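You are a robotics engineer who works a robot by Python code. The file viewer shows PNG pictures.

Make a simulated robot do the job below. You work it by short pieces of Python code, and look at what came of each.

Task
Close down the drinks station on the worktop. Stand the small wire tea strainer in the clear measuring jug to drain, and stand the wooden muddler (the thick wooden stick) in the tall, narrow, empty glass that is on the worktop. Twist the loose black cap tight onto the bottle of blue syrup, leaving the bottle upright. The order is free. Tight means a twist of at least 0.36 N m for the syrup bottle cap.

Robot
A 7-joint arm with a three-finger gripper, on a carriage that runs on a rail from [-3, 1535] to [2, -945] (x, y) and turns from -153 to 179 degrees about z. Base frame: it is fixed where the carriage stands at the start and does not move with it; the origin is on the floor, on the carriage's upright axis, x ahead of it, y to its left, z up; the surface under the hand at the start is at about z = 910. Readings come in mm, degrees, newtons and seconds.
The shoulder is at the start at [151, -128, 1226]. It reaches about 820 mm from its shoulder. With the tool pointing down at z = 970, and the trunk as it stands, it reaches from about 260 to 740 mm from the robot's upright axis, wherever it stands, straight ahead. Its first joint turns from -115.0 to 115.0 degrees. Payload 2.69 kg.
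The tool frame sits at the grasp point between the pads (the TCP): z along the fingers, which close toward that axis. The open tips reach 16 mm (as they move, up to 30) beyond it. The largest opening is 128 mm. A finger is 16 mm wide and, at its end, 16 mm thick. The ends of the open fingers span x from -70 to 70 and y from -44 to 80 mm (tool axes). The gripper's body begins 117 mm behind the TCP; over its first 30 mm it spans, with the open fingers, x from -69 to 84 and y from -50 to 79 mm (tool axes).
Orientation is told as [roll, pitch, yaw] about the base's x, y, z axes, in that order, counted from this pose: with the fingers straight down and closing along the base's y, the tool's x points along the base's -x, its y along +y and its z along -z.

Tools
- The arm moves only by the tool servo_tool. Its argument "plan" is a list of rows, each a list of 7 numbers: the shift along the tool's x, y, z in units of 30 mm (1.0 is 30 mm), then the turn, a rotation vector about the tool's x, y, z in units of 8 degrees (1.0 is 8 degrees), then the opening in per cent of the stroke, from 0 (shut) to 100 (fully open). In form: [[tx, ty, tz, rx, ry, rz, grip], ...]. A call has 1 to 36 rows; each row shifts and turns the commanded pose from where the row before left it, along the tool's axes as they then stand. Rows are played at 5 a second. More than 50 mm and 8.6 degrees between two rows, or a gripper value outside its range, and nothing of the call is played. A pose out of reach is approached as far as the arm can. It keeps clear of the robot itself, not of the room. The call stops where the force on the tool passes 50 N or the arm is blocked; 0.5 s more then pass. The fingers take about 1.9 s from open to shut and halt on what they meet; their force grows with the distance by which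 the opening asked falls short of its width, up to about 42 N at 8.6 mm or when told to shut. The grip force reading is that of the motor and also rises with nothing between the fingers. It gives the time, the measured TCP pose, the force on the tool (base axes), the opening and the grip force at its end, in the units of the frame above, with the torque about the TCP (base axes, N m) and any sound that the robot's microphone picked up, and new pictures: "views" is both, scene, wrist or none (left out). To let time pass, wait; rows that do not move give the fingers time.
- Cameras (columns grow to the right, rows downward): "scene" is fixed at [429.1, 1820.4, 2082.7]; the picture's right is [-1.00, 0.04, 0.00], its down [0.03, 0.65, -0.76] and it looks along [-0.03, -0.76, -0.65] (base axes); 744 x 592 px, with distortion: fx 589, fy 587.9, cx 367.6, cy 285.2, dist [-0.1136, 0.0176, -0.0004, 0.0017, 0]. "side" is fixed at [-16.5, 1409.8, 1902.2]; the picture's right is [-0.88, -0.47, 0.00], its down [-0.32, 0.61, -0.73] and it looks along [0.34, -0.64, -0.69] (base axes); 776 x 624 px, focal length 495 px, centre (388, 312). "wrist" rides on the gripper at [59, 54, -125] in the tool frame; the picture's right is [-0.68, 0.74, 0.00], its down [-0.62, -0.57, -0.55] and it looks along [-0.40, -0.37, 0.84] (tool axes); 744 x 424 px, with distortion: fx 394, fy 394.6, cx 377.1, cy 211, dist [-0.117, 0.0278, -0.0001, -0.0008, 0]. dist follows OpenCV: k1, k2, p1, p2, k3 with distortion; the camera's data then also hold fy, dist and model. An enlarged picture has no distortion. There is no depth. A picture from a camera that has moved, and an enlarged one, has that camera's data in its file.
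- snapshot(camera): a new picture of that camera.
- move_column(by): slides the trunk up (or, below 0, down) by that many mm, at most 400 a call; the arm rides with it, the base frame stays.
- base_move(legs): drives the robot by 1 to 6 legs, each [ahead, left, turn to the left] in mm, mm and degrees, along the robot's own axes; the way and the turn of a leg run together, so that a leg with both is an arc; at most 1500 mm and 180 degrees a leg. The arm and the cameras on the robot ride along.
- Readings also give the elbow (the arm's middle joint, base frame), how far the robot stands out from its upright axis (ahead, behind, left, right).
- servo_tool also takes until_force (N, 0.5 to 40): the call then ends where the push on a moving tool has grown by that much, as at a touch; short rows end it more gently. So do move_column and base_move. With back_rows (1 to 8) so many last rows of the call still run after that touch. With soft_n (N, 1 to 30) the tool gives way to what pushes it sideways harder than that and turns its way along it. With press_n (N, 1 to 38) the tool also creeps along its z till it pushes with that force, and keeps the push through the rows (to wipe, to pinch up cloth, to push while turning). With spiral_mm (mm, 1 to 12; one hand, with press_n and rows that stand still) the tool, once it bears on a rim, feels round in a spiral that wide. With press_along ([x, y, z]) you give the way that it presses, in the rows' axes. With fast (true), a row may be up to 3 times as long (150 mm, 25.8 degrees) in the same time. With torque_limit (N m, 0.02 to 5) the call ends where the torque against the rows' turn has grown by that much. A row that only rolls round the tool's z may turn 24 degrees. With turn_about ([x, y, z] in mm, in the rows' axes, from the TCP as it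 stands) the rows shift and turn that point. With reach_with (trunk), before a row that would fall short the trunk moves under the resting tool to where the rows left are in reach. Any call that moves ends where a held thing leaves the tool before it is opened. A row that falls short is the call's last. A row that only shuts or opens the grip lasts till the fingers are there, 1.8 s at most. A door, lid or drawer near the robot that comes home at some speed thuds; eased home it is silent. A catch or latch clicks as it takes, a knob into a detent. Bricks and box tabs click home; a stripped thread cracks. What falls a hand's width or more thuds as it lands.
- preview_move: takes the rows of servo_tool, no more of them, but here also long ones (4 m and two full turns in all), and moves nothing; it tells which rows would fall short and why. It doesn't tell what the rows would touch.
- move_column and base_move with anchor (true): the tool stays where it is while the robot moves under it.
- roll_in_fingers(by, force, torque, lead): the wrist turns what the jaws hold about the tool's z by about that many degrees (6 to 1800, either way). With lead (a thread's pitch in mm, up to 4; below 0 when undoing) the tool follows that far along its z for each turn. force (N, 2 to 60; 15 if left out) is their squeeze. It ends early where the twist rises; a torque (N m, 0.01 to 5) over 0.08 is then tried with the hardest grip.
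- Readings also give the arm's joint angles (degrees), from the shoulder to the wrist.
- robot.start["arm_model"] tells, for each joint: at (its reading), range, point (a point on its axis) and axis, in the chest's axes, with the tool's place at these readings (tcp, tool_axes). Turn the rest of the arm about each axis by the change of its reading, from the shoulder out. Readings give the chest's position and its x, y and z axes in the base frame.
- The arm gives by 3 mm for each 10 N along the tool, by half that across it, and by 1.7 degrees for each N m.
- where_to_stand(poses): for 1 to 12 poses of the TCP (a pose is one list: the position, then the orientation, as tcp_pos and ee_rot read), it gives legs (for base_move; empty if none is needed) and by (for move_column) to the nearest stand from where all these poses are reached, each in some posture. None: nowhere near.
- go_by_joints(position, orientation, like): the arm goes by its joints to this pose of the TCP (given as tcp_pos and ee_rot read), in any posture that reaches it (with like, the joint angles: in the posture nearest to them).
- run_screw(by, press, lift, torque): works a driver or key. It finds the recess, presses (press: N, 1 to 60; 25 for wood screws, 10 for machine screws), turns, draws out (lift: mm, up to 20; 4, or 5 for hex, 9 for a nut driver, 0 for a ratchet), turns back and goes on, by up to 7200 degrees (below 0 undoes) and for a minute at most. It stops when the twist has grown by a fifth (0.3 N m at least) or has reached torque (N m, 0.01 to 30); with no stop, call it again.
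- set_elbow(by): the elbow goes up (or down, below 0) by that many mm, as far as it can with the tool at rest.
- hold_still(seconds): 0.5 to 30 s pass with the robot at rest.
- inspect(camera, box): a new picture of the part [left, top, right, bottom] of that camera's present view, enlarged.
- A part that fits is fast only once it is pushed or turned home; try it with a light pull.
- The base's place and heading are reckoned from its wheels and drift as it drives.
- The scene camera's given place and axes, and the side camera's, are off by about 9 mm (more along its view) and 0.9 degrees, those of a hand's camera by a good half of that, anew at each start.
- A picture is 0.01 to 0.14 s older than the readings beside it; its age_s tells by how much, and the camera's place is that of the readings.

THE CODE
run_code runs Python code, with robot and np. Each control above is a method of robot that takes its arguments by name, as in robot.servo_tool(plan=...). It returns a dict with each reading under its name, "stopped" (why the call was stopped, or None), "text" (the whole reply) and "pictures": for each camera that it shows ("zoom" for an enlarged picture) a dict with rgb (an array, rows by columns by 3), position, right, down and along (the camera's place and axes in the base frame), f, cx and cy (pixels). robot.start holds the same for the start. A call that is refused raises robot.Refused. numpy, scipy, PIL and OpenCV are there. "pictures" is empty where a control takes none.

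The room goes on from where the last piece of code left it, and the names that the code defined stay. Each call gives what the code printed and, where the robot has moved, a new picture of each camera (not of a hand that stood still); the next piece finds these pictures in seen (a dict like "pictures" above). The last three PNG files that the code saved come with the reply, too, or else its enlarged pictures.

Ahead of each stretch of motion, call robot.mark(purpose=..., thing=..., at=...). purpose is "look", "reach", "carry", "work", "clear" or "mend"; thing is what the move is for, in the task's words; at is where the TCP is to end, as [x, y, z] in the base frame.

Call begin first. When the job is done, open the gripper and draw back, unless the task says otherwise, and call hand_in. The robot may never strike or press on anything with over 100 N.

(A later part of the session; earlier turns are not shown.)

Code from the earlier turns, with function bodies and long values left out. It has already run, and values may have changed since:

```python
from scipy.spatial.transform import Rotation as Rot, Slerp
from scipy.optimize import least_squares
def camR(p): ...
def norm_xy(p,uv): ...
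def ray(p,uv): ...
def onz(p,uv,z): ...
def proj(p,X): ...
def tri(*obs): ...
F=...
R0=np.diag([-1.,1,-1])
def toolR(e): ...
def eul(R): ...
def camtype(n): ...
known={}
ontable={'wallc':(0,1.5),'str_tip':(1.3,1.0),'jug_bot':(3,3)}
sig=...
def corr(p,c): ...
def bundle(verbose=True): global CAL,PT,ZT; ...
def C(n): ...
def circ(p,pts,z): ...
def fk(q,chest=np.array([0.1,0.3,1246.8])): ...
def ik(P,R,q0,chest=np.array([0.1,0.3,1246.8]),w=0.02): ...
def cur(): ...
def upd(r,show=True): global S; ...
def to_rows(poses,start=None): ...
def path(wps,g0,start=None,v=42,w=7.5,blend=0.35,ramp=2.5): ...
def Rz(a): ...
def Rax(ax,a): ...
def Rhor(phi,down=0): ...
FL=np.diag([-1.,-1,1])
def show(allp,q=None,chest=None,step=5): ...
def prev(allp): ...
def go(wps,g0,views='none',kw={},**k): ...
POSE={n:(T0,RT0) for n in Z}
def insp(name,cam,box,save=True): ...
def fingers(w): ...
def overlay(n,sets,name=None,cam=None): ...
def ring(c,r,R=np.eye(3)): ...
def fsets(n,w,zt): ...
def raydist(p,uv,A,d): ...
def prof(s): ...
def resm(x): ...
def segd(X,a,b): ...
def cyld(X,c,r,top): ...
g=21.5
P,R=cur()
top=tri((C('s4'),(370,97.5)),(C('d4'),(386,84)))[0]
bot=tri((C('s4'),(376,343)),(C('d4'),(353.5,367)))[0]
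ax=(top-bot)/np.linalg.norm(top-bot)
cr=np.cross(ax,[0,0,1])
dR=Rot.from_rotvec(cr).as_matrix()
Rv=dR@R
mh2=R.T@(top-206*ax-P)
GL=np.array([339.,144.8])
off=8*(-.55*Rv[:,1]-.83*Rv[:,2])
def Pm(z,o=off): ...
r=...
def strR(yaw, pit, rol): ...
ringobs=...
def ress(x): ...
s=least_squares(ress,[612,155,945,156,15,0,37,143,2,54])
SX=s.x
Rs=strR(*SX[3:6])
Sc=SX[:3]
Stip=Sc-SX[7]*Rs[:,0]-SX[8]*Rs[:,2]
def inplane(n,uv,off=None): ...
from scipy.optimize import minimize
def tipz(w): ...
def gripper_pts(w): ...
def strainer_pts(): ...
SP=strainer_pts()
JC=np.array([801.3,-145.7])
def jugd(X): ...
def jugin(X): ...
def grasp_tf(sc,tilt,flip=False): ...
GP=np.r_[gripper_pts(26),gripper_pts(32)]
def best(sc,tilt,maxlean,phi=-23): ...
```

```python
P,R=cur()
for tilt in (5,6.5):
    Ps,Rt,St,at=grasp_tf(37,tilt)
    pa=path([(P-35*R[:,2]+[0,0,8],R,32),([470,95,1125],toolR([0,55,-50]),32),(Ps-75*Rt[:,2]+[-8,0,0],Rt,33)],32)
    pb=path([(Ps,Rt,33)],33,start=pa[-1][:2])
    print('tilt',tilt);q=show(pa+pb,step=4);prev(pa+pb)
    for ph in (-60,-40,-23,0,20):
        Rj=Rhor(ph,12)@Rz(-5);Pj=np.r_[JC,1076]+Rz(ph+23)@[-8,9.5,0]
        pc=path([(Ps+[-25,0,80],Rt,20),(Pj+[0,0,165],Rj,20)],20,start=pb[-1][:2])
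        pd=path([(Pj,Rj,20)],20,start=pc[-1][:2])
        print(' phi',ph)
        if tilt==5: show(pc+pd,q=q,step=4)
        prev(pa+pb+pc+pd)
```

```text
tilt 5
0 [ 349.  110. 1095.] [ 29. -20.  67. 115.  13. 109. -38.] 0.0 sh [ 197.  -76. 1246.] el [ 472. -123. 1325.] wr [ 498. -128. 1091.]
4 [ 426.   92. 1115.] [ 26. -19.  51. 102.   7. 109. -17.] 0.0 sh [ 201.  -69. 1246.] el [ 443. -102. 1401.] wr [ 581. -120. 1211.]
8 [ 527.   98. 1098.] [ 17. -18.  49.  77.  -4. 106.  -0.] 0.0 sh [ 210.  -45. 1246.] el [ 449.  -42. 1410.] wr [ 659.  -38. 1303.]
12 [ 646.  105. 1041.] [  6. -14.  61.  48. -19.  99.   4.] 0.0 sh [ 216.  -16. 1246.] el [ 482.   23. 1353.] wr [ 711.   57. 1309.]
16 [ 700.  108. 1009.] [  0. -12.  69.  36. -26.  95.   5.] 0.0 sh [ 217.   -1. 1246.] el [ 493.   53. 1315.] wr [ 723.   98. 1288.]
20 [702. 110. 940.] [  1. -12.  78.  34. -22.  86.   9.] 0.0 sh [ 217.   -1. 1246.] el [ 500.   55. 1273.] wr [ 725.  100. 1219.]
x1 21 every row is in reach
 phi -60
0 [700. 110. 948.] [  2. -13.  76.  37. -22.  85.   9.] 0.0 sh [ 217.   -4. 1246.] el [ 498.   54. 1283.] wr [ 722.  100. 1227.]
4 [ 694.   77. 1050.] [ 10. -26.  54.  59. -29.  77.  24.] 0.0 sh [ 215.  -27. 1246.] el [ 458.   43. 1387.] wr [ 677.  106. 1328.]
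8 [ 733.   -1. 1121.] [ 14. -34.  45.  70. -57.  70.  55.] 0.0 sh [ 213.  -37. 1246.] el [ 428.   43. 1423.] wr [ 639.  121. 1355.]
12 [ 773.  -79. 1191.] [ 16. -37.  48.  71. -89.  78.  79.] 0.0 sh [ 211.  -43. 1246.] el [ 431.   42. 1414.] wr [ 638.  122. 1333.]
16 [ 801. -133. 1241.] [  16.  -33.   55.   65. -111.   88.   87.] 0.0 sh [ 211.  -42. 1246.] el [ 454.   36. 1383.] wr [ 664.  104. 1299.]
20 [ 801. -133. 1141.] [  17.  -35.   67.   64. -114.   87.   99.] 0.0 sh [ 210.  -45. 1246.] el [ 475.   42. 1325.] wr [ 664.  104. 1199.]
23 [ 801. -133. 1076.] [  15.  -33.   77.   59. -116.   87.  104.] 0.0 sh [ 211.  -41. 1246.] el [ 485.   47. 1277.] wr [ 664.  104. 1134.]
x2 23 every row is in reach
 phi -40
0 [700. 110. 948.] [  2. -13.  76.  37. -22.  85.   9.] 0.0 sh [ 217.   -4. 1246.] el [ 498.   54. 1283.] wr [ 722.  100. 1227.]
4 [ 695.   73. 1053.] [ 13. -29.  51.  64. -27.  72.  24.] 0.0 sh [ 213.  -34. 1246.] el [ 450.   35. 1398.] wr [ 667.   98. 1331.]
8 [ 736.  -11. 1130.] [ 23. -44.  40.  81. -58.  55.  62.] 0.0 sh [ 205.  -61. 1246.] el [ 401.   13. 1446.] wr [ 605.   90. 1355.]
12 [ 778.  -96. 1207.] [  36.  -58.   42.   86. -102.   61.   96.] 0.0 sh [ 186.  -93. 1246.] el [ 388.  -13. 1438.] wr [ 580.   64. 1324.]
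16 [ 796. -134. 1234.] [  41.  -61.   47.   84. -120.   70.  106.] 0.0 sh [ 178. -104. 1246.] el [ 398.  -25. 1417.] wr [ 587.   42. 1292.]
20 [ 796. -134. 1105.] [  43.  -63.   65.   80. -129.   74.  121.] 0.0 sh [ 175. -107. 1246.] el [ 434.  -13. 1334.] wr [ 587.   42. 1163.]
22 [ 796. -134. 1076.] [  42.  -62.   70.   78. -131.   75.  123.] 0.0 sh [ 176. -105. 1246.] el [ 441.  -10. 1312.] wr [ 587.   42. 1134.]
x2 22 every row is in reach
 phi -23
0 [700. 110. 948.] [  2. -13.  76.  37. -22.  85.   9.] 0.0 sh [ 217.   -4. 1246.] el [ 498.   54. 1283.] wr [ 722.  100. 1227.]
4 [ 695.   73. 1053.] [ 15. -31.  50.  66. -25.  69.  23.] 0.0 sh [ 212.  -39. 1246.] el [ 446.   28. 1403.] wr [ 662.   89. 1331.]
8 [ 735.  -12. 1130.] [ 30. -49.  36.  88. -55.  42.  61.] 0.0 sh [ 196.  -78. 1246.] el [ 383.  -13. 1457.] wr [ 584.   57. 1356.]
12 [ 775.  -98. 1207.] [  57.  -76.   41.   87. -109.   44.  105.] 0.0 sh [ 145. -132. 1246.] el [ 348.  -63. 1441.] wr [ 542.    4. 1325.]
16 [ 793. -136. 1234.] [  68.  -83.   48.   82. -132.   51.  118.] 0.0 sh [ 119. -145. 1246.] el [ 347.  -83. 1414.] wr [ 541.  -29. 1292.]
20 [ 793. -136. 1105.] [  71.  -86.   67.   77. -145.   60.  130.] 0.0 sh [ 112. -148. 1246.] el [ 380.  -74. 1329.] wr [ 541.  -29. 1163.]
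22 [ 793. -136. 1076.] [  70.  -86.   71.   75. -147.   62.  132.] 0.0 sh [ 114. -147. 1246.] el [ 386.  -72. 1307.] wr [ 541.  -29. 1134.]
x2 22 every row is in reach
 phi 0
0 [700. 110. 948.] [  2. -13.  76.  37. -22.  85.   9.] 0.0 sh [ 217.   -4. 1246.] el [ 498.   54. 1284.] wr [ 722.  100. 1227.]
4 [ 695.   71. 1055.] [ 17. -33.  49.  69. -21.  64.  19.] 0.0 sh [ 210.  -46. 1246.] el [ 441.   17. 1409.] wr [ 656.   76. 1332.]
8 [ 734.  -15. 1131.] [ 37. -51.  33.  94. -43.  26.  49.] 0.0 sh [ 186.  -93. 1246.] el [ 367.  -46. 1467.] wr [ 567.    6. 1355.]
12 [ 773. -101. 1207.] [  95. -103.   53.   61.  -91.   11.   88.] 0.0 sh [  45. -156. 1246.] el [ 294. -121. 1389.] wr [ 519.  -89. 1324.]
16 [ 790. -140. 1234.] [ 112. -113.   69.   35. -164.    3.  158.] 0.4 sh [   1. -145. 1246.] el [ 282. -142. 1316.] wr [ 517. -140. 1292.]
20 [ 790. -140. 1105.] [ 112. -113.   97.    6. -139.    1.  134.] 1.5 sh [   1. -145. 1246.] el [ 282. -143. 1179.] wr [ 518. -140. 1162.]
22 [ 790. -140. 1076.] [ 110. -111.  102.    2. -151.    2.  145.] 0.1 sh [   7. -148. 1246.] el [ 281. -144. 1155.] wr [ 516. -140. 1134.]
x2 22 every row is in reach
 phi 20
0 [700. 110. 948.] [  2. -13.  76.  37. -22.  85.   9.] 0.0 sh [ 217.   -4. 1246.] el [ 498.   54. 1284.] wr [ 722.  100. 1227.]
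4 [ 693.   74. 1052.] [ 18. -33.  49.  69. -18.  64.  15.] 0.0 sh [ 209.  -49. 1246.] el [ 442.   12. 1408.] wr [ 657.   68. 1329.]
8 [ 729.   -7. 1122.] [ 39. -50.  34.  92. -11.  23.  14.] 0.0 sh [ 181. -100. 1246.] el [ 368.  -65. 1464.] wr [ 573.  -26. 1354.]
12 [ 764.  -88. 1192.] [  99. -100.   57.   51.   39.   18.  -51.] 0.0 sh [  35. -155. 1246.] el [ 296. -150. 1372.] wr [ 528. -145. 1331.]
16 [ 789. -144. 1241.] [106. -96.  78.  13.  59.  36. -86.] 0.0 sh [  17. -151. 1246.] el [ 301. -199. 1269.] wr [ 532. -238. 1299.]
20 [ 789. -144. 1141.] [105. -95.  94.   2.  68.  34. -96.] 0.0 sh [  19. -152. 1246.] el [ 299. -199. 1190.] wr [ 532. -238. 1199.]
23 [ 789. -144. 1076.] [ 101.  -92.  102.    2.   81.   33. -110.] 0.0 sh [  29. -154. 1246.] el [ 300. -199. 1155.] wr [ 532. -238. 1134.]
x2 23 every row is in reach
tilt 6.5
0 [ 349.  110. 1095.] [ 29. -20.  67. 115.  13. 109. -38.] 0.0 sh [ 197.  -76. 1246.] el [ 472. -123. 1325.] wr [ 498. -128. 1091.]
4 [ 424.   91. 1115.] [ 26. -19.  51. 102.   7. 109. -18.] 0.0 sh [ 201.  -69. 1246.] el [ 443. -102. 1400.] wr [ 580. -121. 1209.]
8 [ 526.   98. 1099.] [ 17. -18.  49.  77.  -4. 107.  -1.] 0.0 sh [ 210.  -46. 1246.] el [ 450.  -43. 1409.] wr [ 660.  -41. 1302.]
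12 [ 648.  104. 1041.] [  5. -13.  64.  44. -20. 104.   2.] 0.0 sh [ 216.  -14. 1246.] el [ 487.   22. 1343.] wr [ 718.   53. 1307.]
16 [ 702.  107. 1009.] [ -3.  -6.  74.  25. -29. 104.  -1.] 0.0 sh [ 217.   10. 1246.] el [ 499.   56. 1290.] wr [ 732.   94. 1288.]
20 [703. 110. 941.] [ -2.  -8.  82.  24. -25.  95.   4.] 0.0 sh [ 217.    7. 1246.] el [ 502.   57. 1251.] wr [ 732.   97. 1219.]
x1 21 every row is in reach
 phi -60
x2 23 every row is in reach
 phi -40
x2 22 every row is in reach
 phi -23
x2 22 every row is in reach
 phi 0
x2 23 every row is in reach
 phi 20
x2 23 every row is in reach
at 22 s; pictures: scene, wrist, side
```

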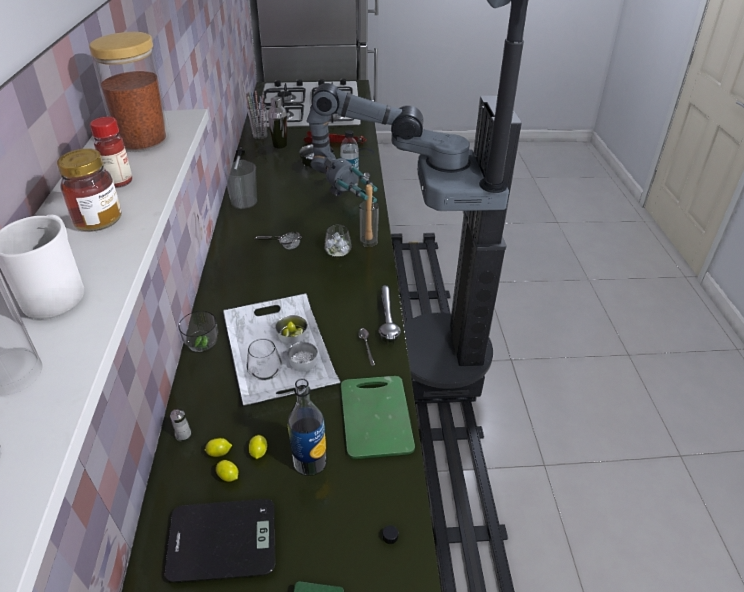

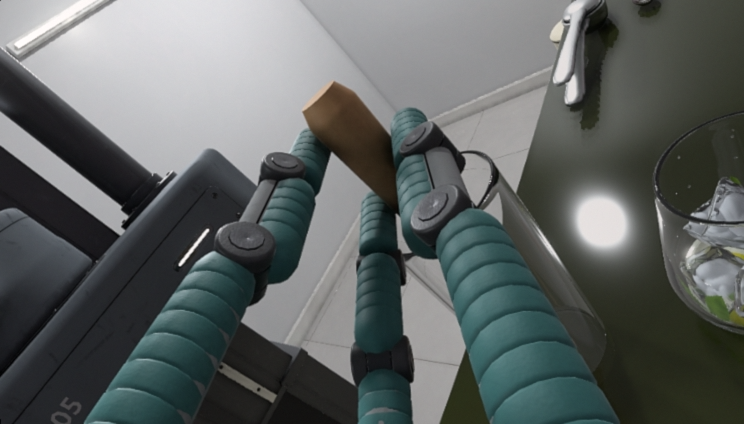

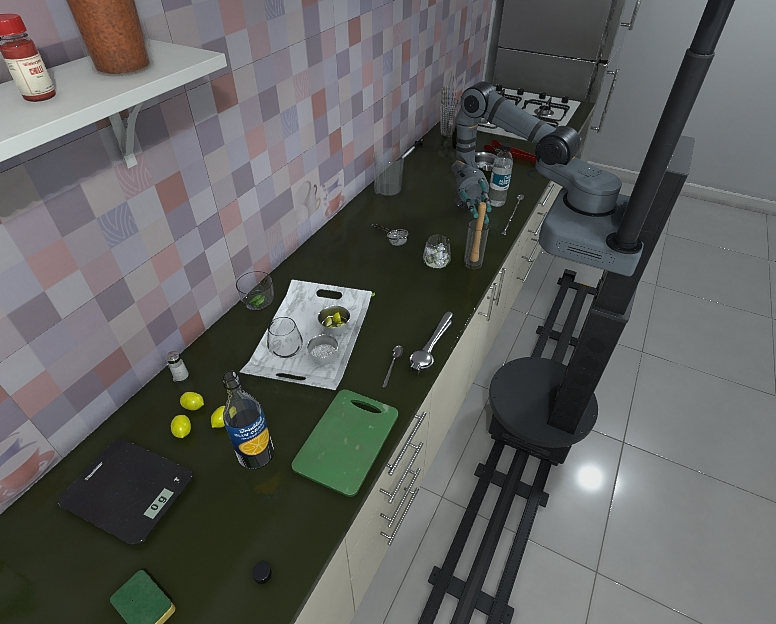

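```python
P,R=cur();up=np.array([0,0,1.]);zb=-R[:,2]
pp=[(P+1.0*up,R,26),(P+2.5*up,R,29),(P+4*up,R,32),(P+4.5*up+2*zb,R,33),(P+5*up+10*zb,R,33),(P+7*up+24*zb,R,33),(P+10*up+38*zb,R,33),(P+12*up+45*zb,R,33)]
robot.mark(purpose='clear',thing='wooden muddler',at=[float(x) for x in pp[-1][0]])
r=upd(robot.servo_tool(plan=to_rows(pp)))
if not r['stopped']:
    Ps,Rt,St,at=grasp_tf(37,7)
    robot.mark(purpose='reach',thing='small wire tea strainer',at=[float(x) for x in Ps])
    r=go([([480,80,1125],toolR([0,55,-50]),33),(Ps-55*Rt[:,2]+[-6,0,0],Rt,35)],33,blend=.6)
    insp('s6','scene',[235,185,325,262]);insp('d6','side',[345,180,430,255]);insp('w6_a','wrist',[220,20,560,260])
```

```text
t: 23.7
tcp_pos: [368.0, 77.2, 1103.9]
ee_rot: [109.0, 87.9, 51.0]
ft_force: [-0.5, -0.8, -0.8]
ft_torque: [0.0, 0.01, -0.04]
gripper_width: 41.6
grasp_force: 0.1
joint angles: [31.2, -17.6, 66.0, 109.2, 6.1, 115.4, -36.9]
elbow: [460.3, -146.2, 1331.5]
joints allow a turn about the tool's z of: [210.0, -130.0]
trunk travel left (down, up): [-863.0, 127.0]
robot x, y, heading: [-3.1, -0.6, 0.0]
stands out: [577.0, 218.0, 1745.0, 1156.0]
chest position: [-0.0, 0.3, 1246.5]
chest axes: [[1.0, 0.0, 0.0], [0.0, 1.0, 0.0], [0.0, 0.0, 1.0]]
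t: 27.2
tcp_pos: [703.1, 109.4, 997.3]
ee_rot: [0.2, 7.0, -23.1]
ft_force: [-0.5, -0.6, -0.8]
ft_torque: [-0.01, 0.0, -0.01]
gripper_width: 44.5
grasp_force: 0.1
joint angles: [-8.4, 0.6, 79.5, 16.3, -31.6, 109.7, -4.5]
elbow: [504.2, 64.3, 1266.9]
joints allow a turn about the tool's z of: [180.0, -170.0]
trunk travel left (down, up): [-863.0, 127.0]
robot x, y, heading: [-3.1, -0.6, 0.0]
stands out: [793.0, 218.0, 1745.0, 1156.0]
chest position: [-0.0, 0.7, 1246.7]
chest axes: [[1.0, 0.0, 0.0001], [0.0, 1.0, -0.0003], [-0.0001, 0.0003, 1.0]]
at 27 s; pictures: scene, wrist, side, s6.png, d6.png, w6_a.png
```

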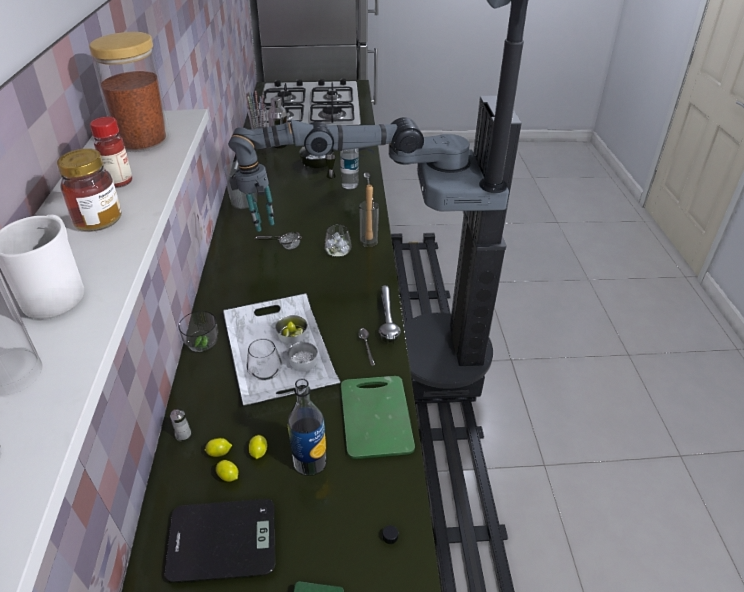

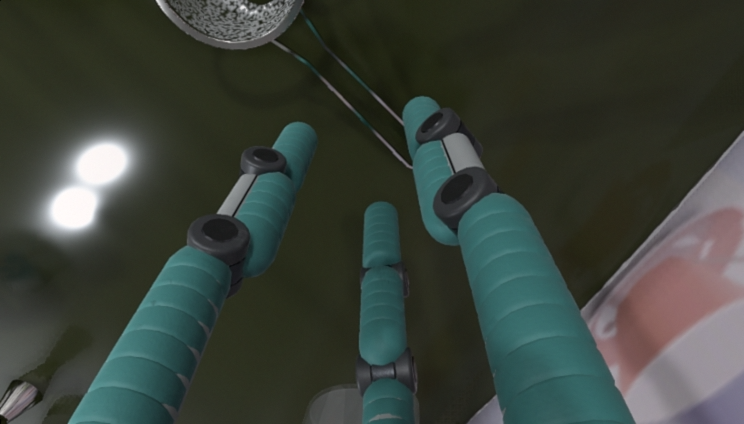

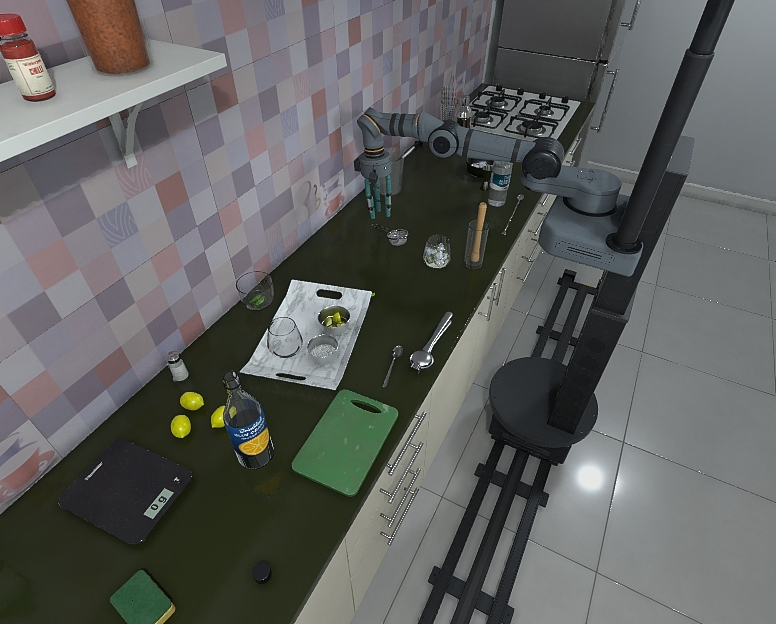

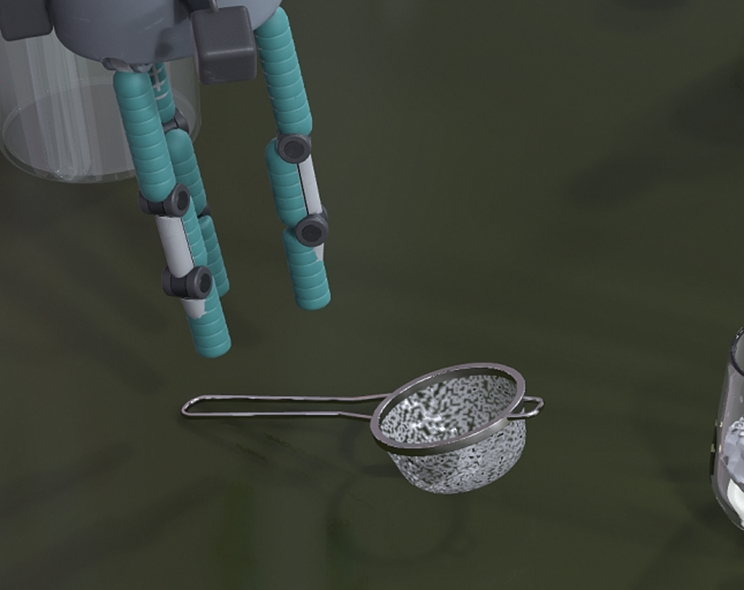

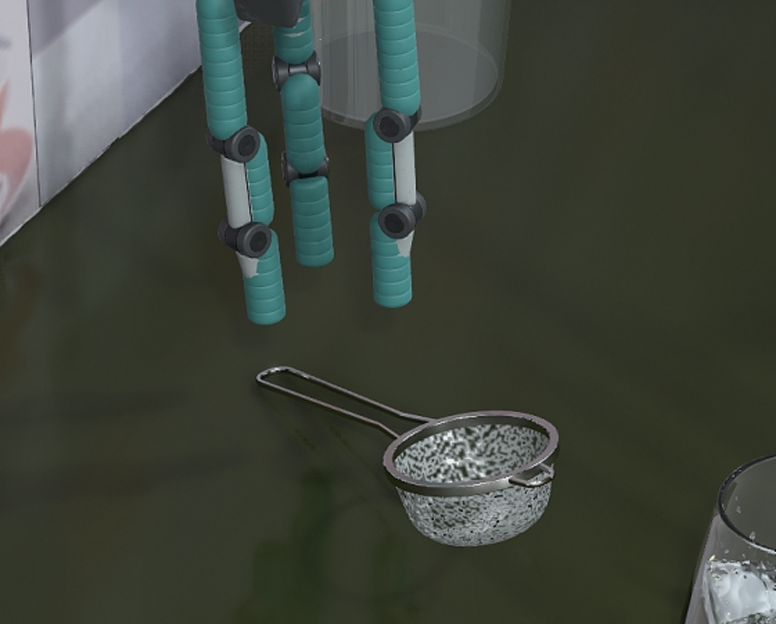

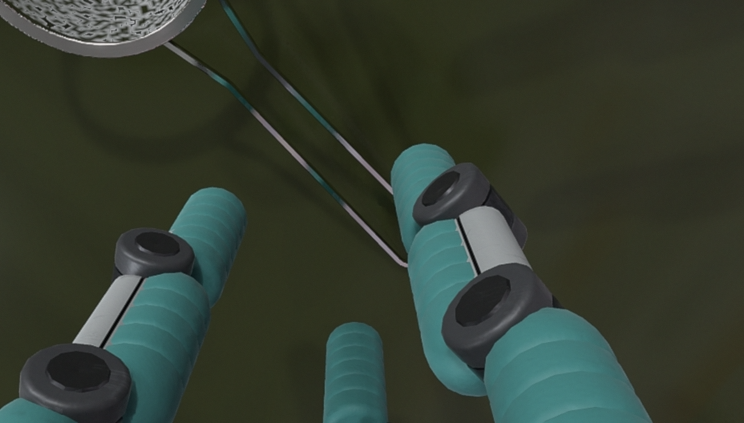

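```python
P,R=cur();fg=fingers(44.5)
F['t6']=[('s6',(213,349.5)),('d6',(266,316))];F['r6']=[('s6',(313,301.5)),('d6',(393,299))];F['l6']=[('d6',(316,258))]
for k,f in zip(('t6','l6','r6'),fg): known[k]=(P+R@np.r_[f,27.5],0.8);sig[k]=1.5
P4,R4=POSE['s4']
for k,f in zip(('t4','l4','r4'),fingers(32.2)): known[k]=(P4+R4@np.r_[f,27.5],1.0)
F['bendA']=[('s_str',(357,260)),('d_str',(352,257)),('w6_a',(227,85))];F['bendB']=[('s_str',(333,276)),('d_str',(329,270)),('w6_a',(258,55))]
F['tipA']=[('s_str',(162,257)),('d_str',(209,201)),('w6_a',(401,262))]
for k in ('bendA','bendB','tipA'): sig[k]=2.5
ontable['tipA']=(2.3,.6)
bundle(False)
for k in ('bendA','bendB','tipA','str_tip','jug_top','jug_bot','cap_top','bot_top'): print(k,PT[k])
for k in ('t6','l6','r6'): print(R.T@(PT[k]-P))
ringobs['w6_a']=[(0,22),(50,48),(110,56),(160,43),(205,5)]
s=least_squares(ress,SX);print(s.x,np.round(s.fun,1));SX=s.x
Rs=strR(*SX[3:6]);Sc=SX[:3];Stip=Sc-SX[7]*Rs[:,0]-SX[8]*Rs[:,2];print(Stip)
print([inplane('w6_a',uv).round(1)[:2].tolist() for uv in [(227,85),(310,170),(401,262),(258,55),(330,128),(390,191)]])
```

```text
[[ 0.69 -2.03  8.02  1.18  0.5   0.23]
 [-1.99 -3.42  8.52 -0.03  0.17 -0.08]
 [ 3.78  4.02 -2.17 -0.78  0.31 -0.66]] 912.2581517619152 [2.66 2.26 2.82 0.07 0.07 0.07 2.05 2.07 2.2  0.07 0.07 0.06 0.61 0.7  1.28 0.12 0.08 0.11 1.08] 32.21730472524017
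bendA [653.61 130.85 934.8 ]
bendB [658.69 141.68 934.83]
tipA [727.44  97.57 914.79]
str_tip [736.62 102.84 913.39]
jug_top [ 801.54 -145.92 1056.52]
jug_bot [ 801.52 -145.79  914.28]
cap_top [ 349.12 1214.13  929.5 ]
bot_top [ 519.45 1020.42 1182.89]
[-0.3  30.92 28.  ]
[-26.1  -15.18  27.6 ]
[ 26.19 -14.84  27.94]
[608.84 156.58 948.48 156.23  13.7    0.77  35.55 144.34   2.04  47.4 ] [ 0.6  0.1 -0.4  0.1  1.1  0.9  0.9  0.  -0.4 -0.3  0.7 -0.4  0.1 -0.8  0.1 -1.  -0.1 -0.1 -1.1  0.7  0.  -0.7 -0.5  0.5 -0.2  0.1  0.1  0.  -0.1  0.4  0.1
 -0.1  0.4]
[736.72 100.22 912.31]
[[90.6, 5.5], [55.4, 5.8], [8.7, 6.0], [90.4, -6.9], [61.1, -7.8], [32.4, -8.1]]
at 27 s; pictures: none, as the robot has not moved
```

```python
Stip=Stip-0.9*Rs[:,1]
Rt=Rz(SX[3]-180)@Rax([0,1,0],7)@R0
c=Stip+37*Rs[:,0];Ps=c-6.3*Rt[:,1]
lo=min((Ps+Rt@np.r_[f,28.3])[2] for f in fingers(38))-0.7;Ps=Ps+Rt[:,2]*(lo-911.5)/-Rt[2,2];print(Ps)
robot.mark(purpose='reach',thing='small wire tea strainer',at=[float(x) for x in Ps])
P,R=cur();e=Ps+3.5*Rt[:,2];m=Ps-5*Rt[:,2];k=Ps-25*Rt[:,2]
pp=path([(k,Rt,30),(m,Rt,30)],35,v=5,ramp=1)+path([(e,Rt,30)],30,start=(m,Rt),v=1.5,ramp=.5)
r=upd(robot.servo_tool(plan=to_rows(pp),until_force=2.5))
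insp('s7','scene',[235,195,325,267]);insp('d7','side',[345,185,430,255]);insp('w7_a','wrist',[220,20,560,260]);
```

```text
[704.12 108.68 943.14]
t: 30.8
tcp_pos: [703.5, 108.3, 943.3]
ee_rot: [-0.4, 6.9, -23.9]
ft_force: [0.0, -0.9, 0.4]
ft_torque: [-0.01, 0.0, 0.0]
gripper_width: 37.8
grasp_force: 0.0
joint angles: [-10.1, 2.5, 85.6, 15.8, -28.5, 102.1, -0.7]
elbow: [501.5, 67.0, 1232.5]
joints allow a turn about the tool's z of: [170.0, -170.0]
trunk travel left (down, up): [-863.0, 127.0]
robot x, y, heading: [-3.1, -0.6, 0.0]
stands out: [793.0, 219.0, 1745.0, 1156.0]
chest position: [-0.0, 0.3, 1246.8]
chest axes: [[1.0, 0.0, 0.0001], [0.0, 1.0, 0.0], [-0.0001, 0.0, 1.0]]
stopped in row 16: the force on the tool changed by as much as was asked; the commanded pose now lies on the row's line, as far along as the tool got
at 31 s; pictures: scene, wrist, side, s7.png, d7.png, w7_a.png
```

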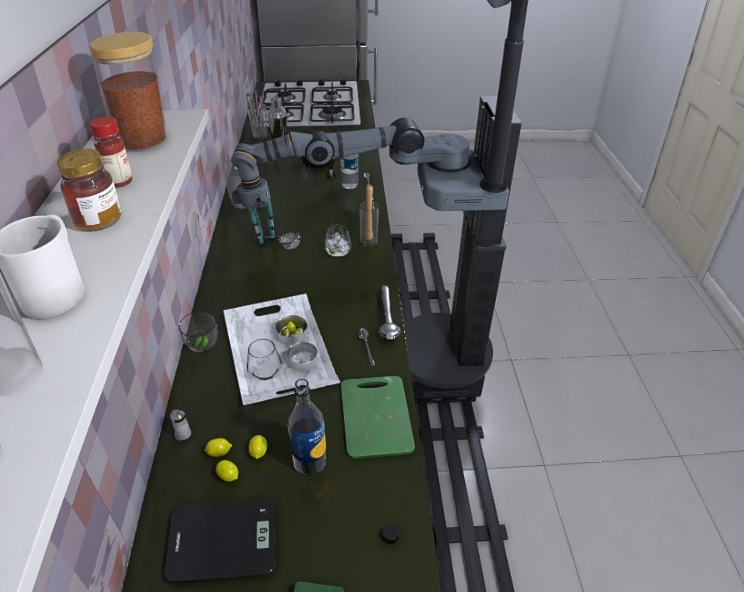

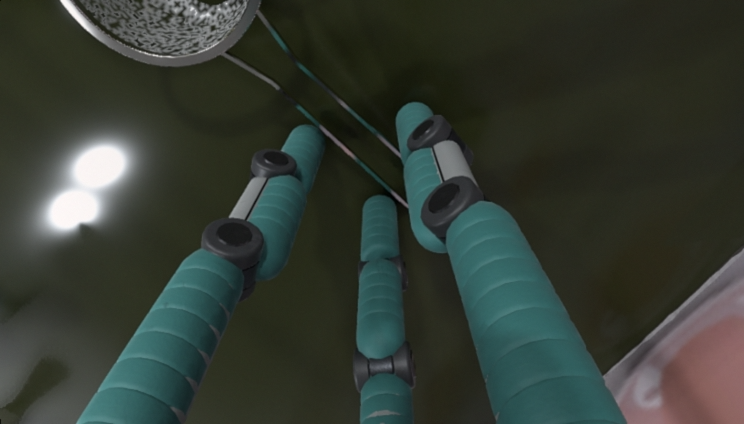

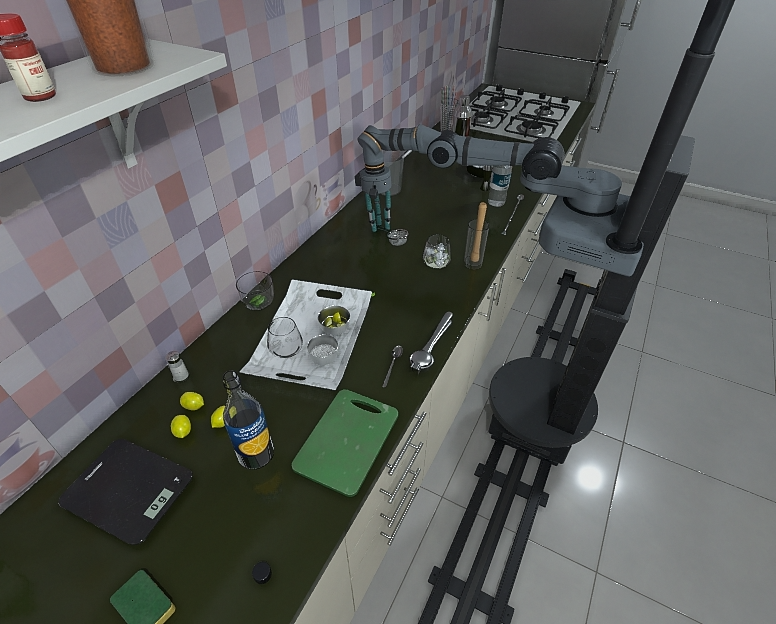

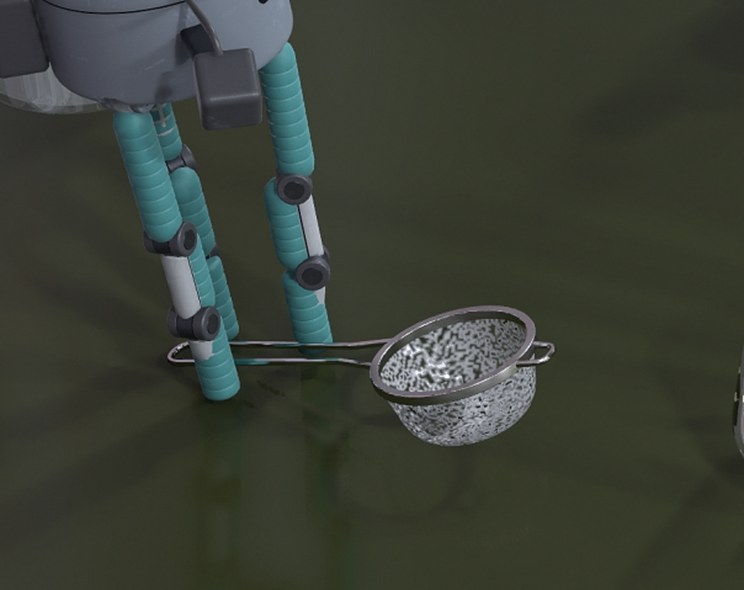

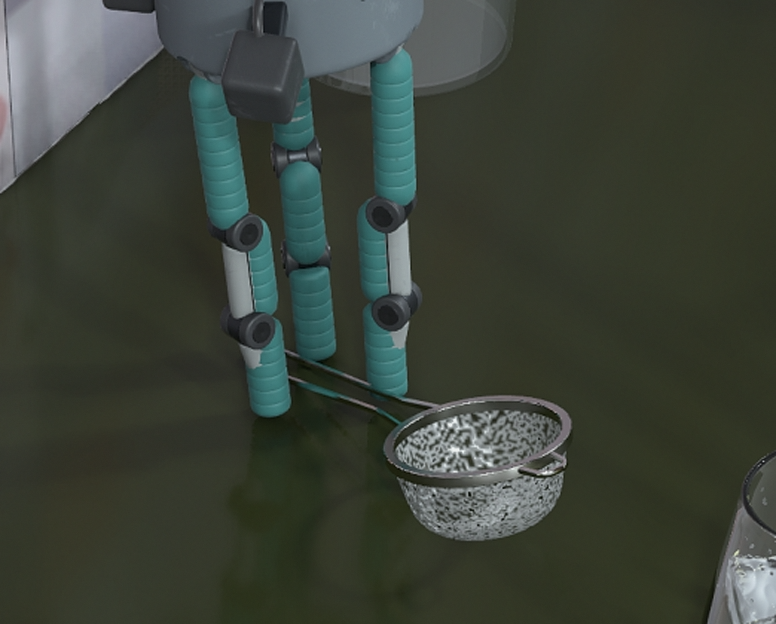

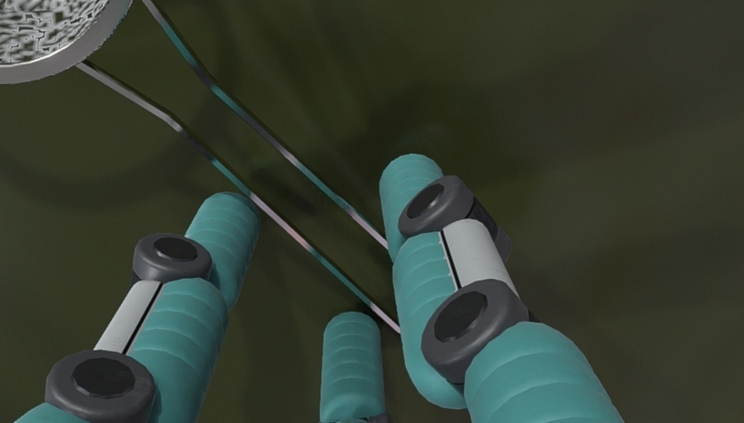

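```python
robot.mark(purpose='reach',thing='small wire tea strainer',at=[703.5,108.5,942.])
gs=15.5
r=upd(robot.servo_tool(plan=[[0,.01,.02,0,0,0,25],[0,.01,.025,0,0,0,21],[0,0,0,0,0,0,gs]]))
insp('s8','scene',[235,195,325,267]);insp('d8','side',[345,185,430,255]);insp('w8_a','wrist',[220,20,560,260]);
```

```text
t: 31.9
tcp_pos: [703.2, 108.2, 942.0]
ee_rot: [-0.4, 6.8, -24.0]
ft_force: [1.1, -0.3, 3.0]
ft_torque: [-0.02, -0.04, 0.03]
gripper_width: 28.9
grasp_force: 35.6
joint angles: [-10.2, 2.6, 85.7, 15.8, -28.4, 101.9, -0.6]
elbow: [500.8, 68.0, 1232.4]
joints allow a turn about the tool's z of: [170.0, -170.0]
trunk travel left (down, up): [-863.0, 127.0]
robot x, y, heading: [-3.1, -0.6, 0.0]
stands out: [793.0, 218.0, 1745.0, 1156.0]
chest position: [-0.2, 0.2, 1246.8]
chest axes: [[1.0, 0.0, 0.0003], [0.0, 1.0, 0.0001], [-0.0003, -0.0001, 1.0]]
at 32 s; pictures: scene, wrist, side, s8.png, d8.png, w8_a.png
```

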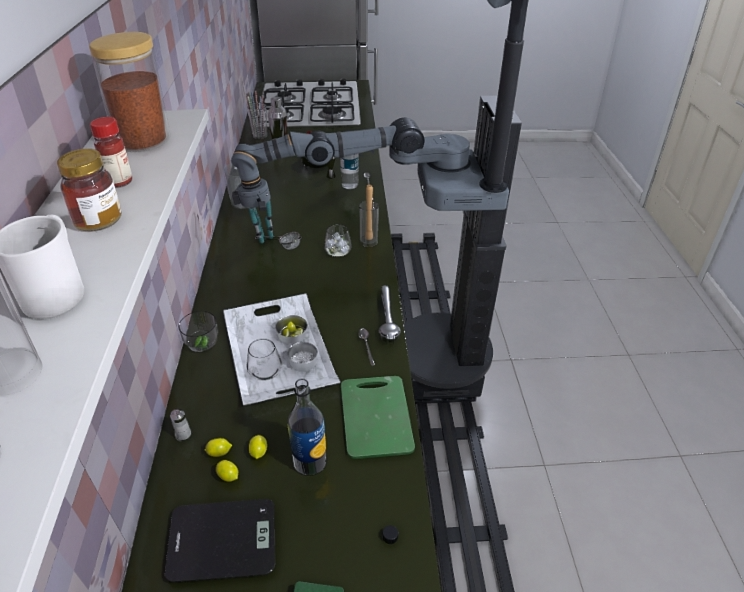

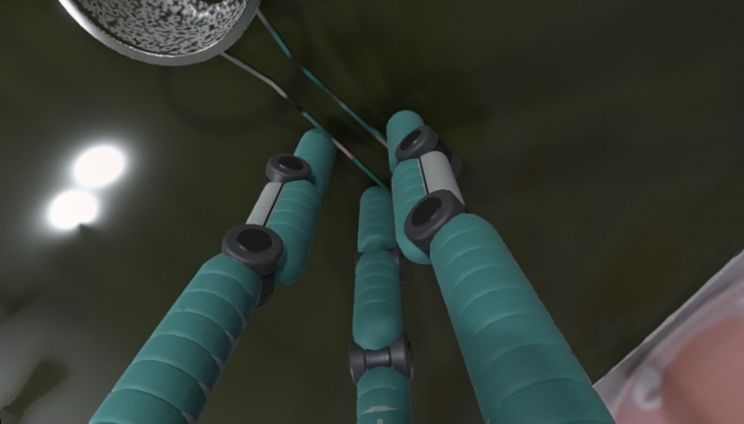

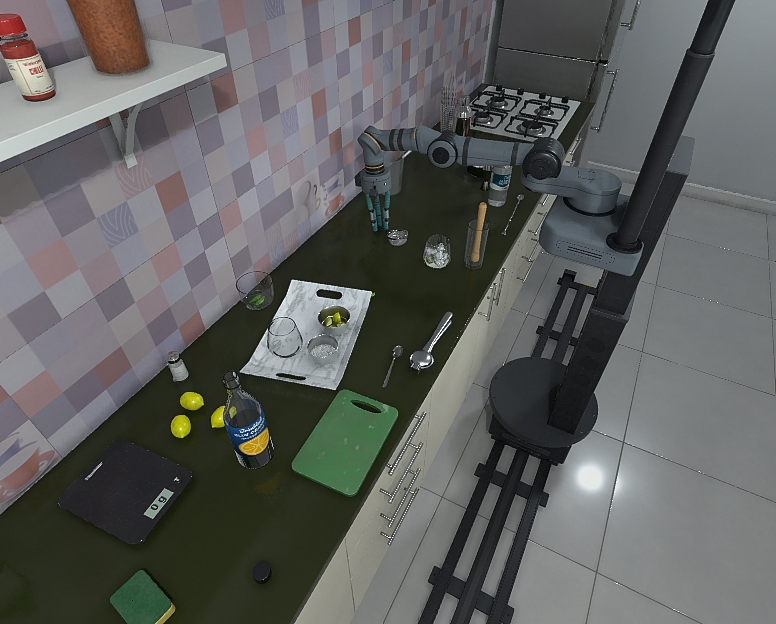

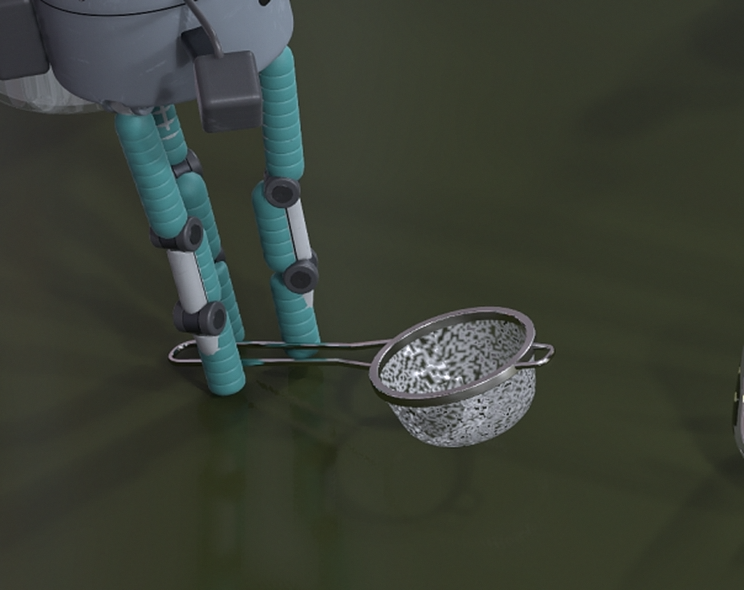

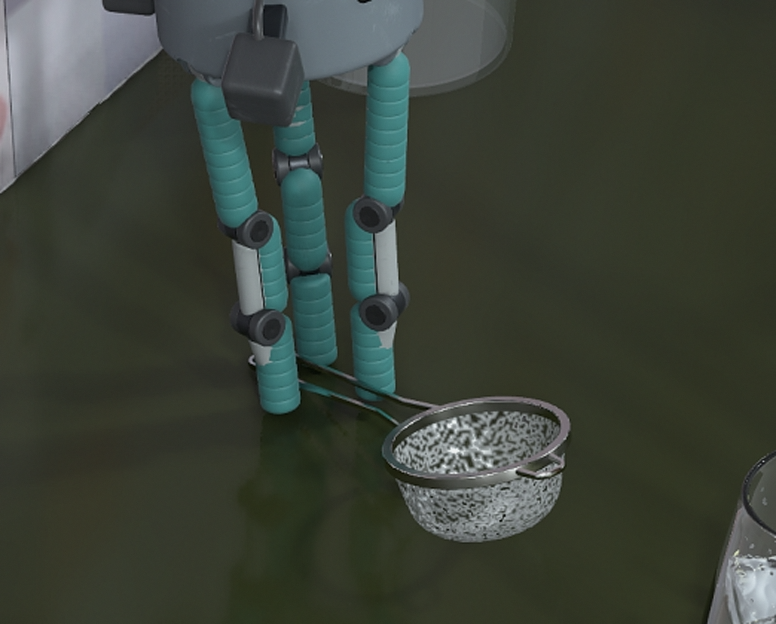

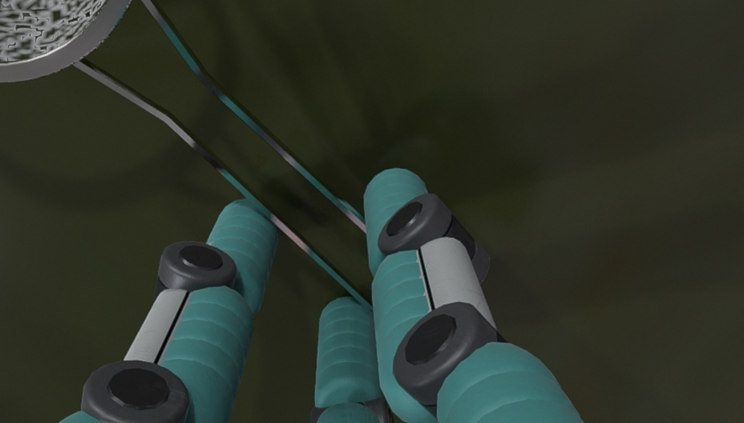

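```python
P,R=cur();St=(Stip+SP@Rs.T-P)@R;at=R.T@Rs[:,0];print(at,R.T@(Stip-P))
JC=np.array([801.5,-145.9]);JT=1056.5;JF=915
def jugd(X):
    q=np.c_[np.linalg.norm(X[:,:2]-JC,axis=1),X[:,2],0*X[:,2]];return segd(q,[49.3,913,0],[58,JT-1.2,0])-1.2
def jugin(X):
    rr=np.linalg.norm(X[:,:2]-JC,axis=1);d=jugd(X);out=(rr>49.3+8.7*(X[:,2]-913)/142)&(X[:,2]<JT-1);return np.where(out,-d-2.4,d)
GP=np.r_[gripper_pts(29),gripper_pts(34)]
def clear(p,R_): 
    X=p+St@R_.T;return np.round([(jugd(p+GP[:,:3]@R_.T)-GP[:,3]).min(),jugin(X).min(),X[:,2].min()-JF,np.degrees(np.arccos(-(R_@at)[2]))],1)
phj=-45
def posej(x): return np.r_[JC,1090]+x[:3],Rhor(phj,x[3])@Rz(x[4])
def solvej(ml,gm=2.5,sm=4):
    def cons(x):
        p,R=posej(x);return np.r_[jugd(p+GP[:,:3]@R.T)-GP[:,3]-gm,jugin(p+St@R.T)-sm,ml-np.degrees(np.arccos(-(R@at)[2]))]
    def obj(x):
        p,R=posej(x);return (p+St@R.T)[:,2].min()-JF
    out=[]
    for x0 in ([0,0,20,12,-5],[-5,10,0,13,-5],[10,-10,10,14,-3]):
        s=minimize(obj,x0,constraints={'type':'ineq','fun':cons},method='COBYLA',options=dict(rhobeg=2,maxiter=400))
        if cons(s.x).min()>-.2: out.append((s.fun,s.x))
    return min(out,key=lambda a:a[0])[1]
for ml in (18,21,24):
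    x=solvej(ml);p,R_=posej(x);print(ml,x,clear(p,R_),'hook',(p+R_@St[-3])-np.r_[JC,0])
xj=solvej(21);Pj,Rj=posej(xj)
bc=St[30:90].mean(0)
Rj0=Rhor(phj,10)@Rz(-3);Pj0=np.r_[JC,0]-Rj0@bc;Pj0[2]=JT+22-(St@Rj0.T)[:,2].min();print(Pj0)
pc=path([(P+[-4,0,45],R,gs),([715,50,1130],toolR([0,-22,-30]),gs),(Pj0+[-22,40,12],toolR([0,-68,-43]),gs),(Pj0,Rj0,gs)],gs,ramp=3,blend=.7)
pd=path([(Pj,Rj,gs)],gs,start=(Pj0,Rj0),v=25)
for p,r_,_ in pc+pd: print(p.round(),clear(p,r_))
show(pc+pd,step=4);prev(pc+pd);
```

```text
[ 0.99 -0.   -0.12] [-37.14   7.42  25.43]
18 [ -4.33  12.07 -10.38  10.22  -5.32] [ 2.5  6.1 13.7 18. ] hook [-27.26  24.12 928.69]
21 [ -3.43  11.31 -12.93  13.07  -6.26] [ 2.5  4.2 12.7 21. ] hook [-33.4   26.87 927.71]
24 [ -2.23  12.78 -13.39  13.28  -7.42] [ 2.5  4.  12.6 21.6] hook [-34.72  26.48 927.59]
[ 796.65 -142.5  1229.7 ]
[703. 108. 948.] [ 146.3 -347.9    0.6  103.4]
[702. 105. 967.] [ 148.9 -346.    17.7  102.4]
[702. 100. 997.] [ 157.8 -341.1   43.8   99.6]
[ 704.   90. 1032.] [ 155.8 -331.    71.    94.5]
[ 708.   76. 1066.] [ 144.8 -316.4   93.5   87.7]
[ 712.   61. 1099.] [ 132.1 -299.2  111.8   80.9]
[ 718.   44. 1126.] [ 123.2 -259.4  125.9   74.1]
[ 725.   25. 1148.] [ 118.4 -218.4  135.8   67.4]
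[ 734.    3. 1165.] [117.3 128.9 142.2  60.7]
[ 742.  -20. 1181.] [111.7 116.  149.5  53.9]
[ 751.  -42. 1197.] [112.   90.2 158.5  47.2]
[ 760.  -64. 1214.] [120.5  70.4 169.1  40.5]
[ 769.  -86. 1227.] [133.   50.3 174.4  33.7]
[ 779. -109. 1233.] [144.   40.1 173.8  27.1]
[ 789. -128. 1233.] [144.1  27.9 169.4  21.5]
[ 795. -139. 1231.] [142.5  31.2 165.1  18.3]
[ 797. -143. 1230.] [141.7  35.1 163.5  17.2]
[ 797. -142. 1225.] [137.3  32.  158.9  17.3]
[ 797. -142. 1211.] [123.8  25.6 145.2  17.7]
[ 797. -140. 1188.] [101.6  18.8 122.3  18.2]
[ 797. -139. 1165.] [79.8 13.7 99.4 18.8]
[ 797. -138. 1142.] [58.5 11.2 76.6 19.4]
[ 798. -137. 1119.] [38.3  8.8 53.7 19.9]
[ 798. -136. 1096.] [16.8  6.2 30.9 20.5]
[ 798. -135. 1082.] [ 5.3  4.7 17.3 20.9]
[ 798. -135. 1077.] [ 2.5  4.2 12.7 21. ]
0 [703. 108. 948.] [-16.  10.  84.  18. -28. 101.  -2.] 0.0 sh [ 211.   44. 1247.] el [ 499.   73. 1241.] wr [ 733.   97. 1226.]
4 [ 708.   76. 1066.] [-52.  55.  67.  27. -32.  93.  -3.] 0.0 sh [ 156.  124. 1247.] el [ 435.  110. 1325.] wr [ 669.   99. 1343.]
8 [ 734.    3. 1165.] [-76.  83.  66.  18. -40.  76.   9.] 0.0 sh [  97.  153. 1247.] el [ 372.  123. 1331.] wr [ 599.   99. 1390.]
12 [ 769.  -86. 1227.] [-83.  92.  77.   2. -56.  58.  29.] 0.0 sh [  78.  156. 1247.] el [ 363.  114. 1276.] wr [ 583.   81. 1353.]
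16 [ 797. -143. 1230.] [-78.  90.  86.   2. -80.  42.  58.] 0.0 sh [  91.  154. 1247.] el [ 375.   98. 1234.] wr [ 602.   52. 1278.]
20 [ 797. -139. 1165.] [-78.  89.  92.   2. -86.  40.  66.] 0.0 sh [  92.  154. 1247.] el [ 372.  100. 1201.] wr [ 603.   55. 1220.]
24 [ 798. -135. 1082.] [-74.  85. 100.   2. -95.  39.  77.] 0.0 sh [ 102.  151. 1247.] el [ 374.  101. 1160.] wr [ 605.   58. 1145.]
25 [ 798. -135. 1077.] [-74.  84. 101.   2. -96.  39.  77.] 0.0 sh [ 103.  151. 1247.] el [ 374.  101. 1158.] wr [ 605.   58. 1140.]
x1 26 every row is in reach
at 32 s; pictures: scene, wrist, side
```

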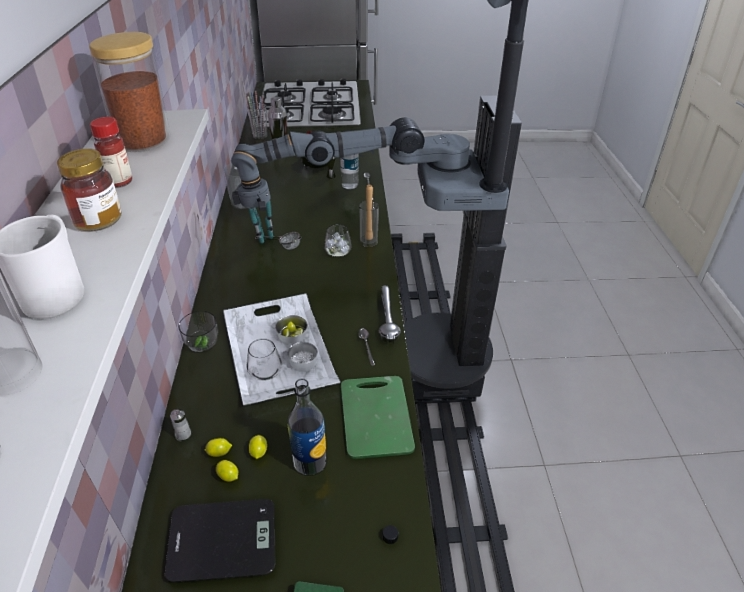

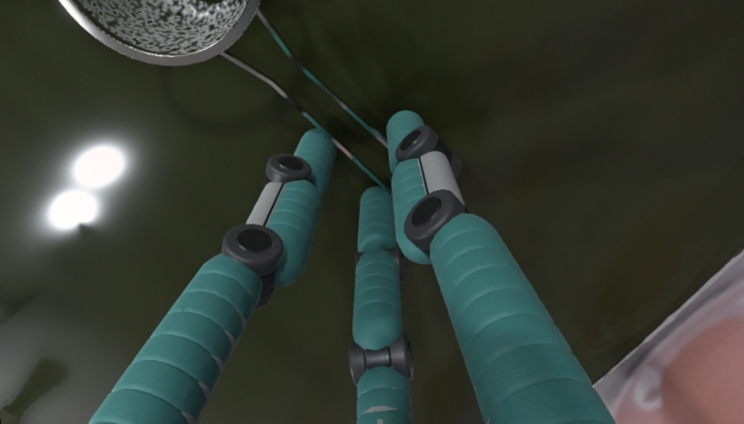

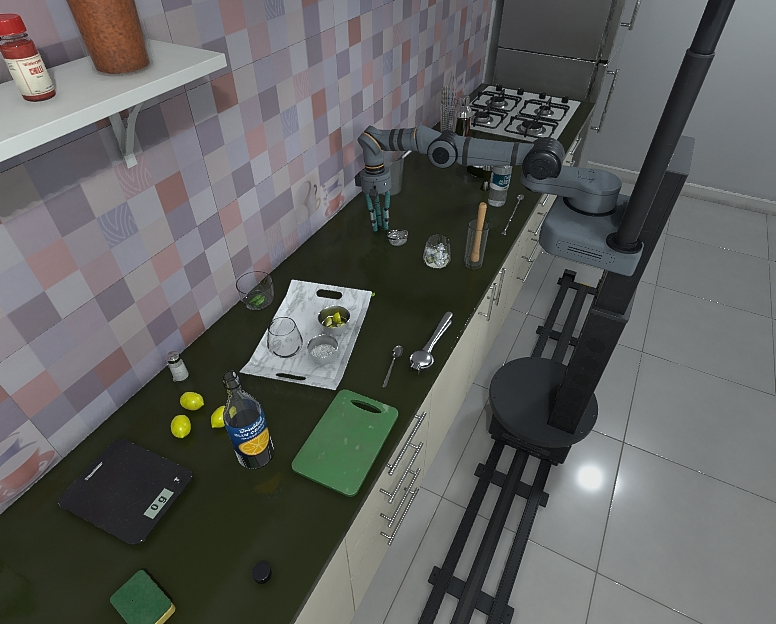

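```python
robot.mark(purpose='carry',thing='small wire tea strainer',at=[float(x) for x in Pj])
r=go([(P+[-8,0,35],Rax([.4,.9,0],-2)@R,gs),([698,85,1045],toolR([0,-6,-26]),gs)],gs,ramp=2.5,blend=.6)
```

```text
t: 33.4
tcp_pos: [698.9, 84.9, 1045.7]
ee_rot: [0.0, -5.6, -26.2]
ft_force: [-0.2, -0.6, 1.0]
ft_torque: [-0.03, 0.05, 0.0]
gripper_width: 28.9
grasp_force: 38.7
joint angles: [-48.8, 51.1, 65.4, 35.8, -27.9, 87.5, -1.3]
elbow: [439.3, 103.9, 1334.5]
joints allow a turn about the tool's z of: [180.0, -180.0]
trunk travel left (down, up): [-863.0, 127.0]
robot x, y, heading: [-3.1, -0.6, 0.0]
stands out: [760.0, 219.0, 1745.0, 1156.0]
chest position: [-0.5, -0.2, 1247.4]
chest axes: [[1.0, 0.0, -0.0001], [0.0, 1.0, 0.0], [0.0001, 0.0, 1.0]]
at 33 s; pictures: scene, wrist, side
```

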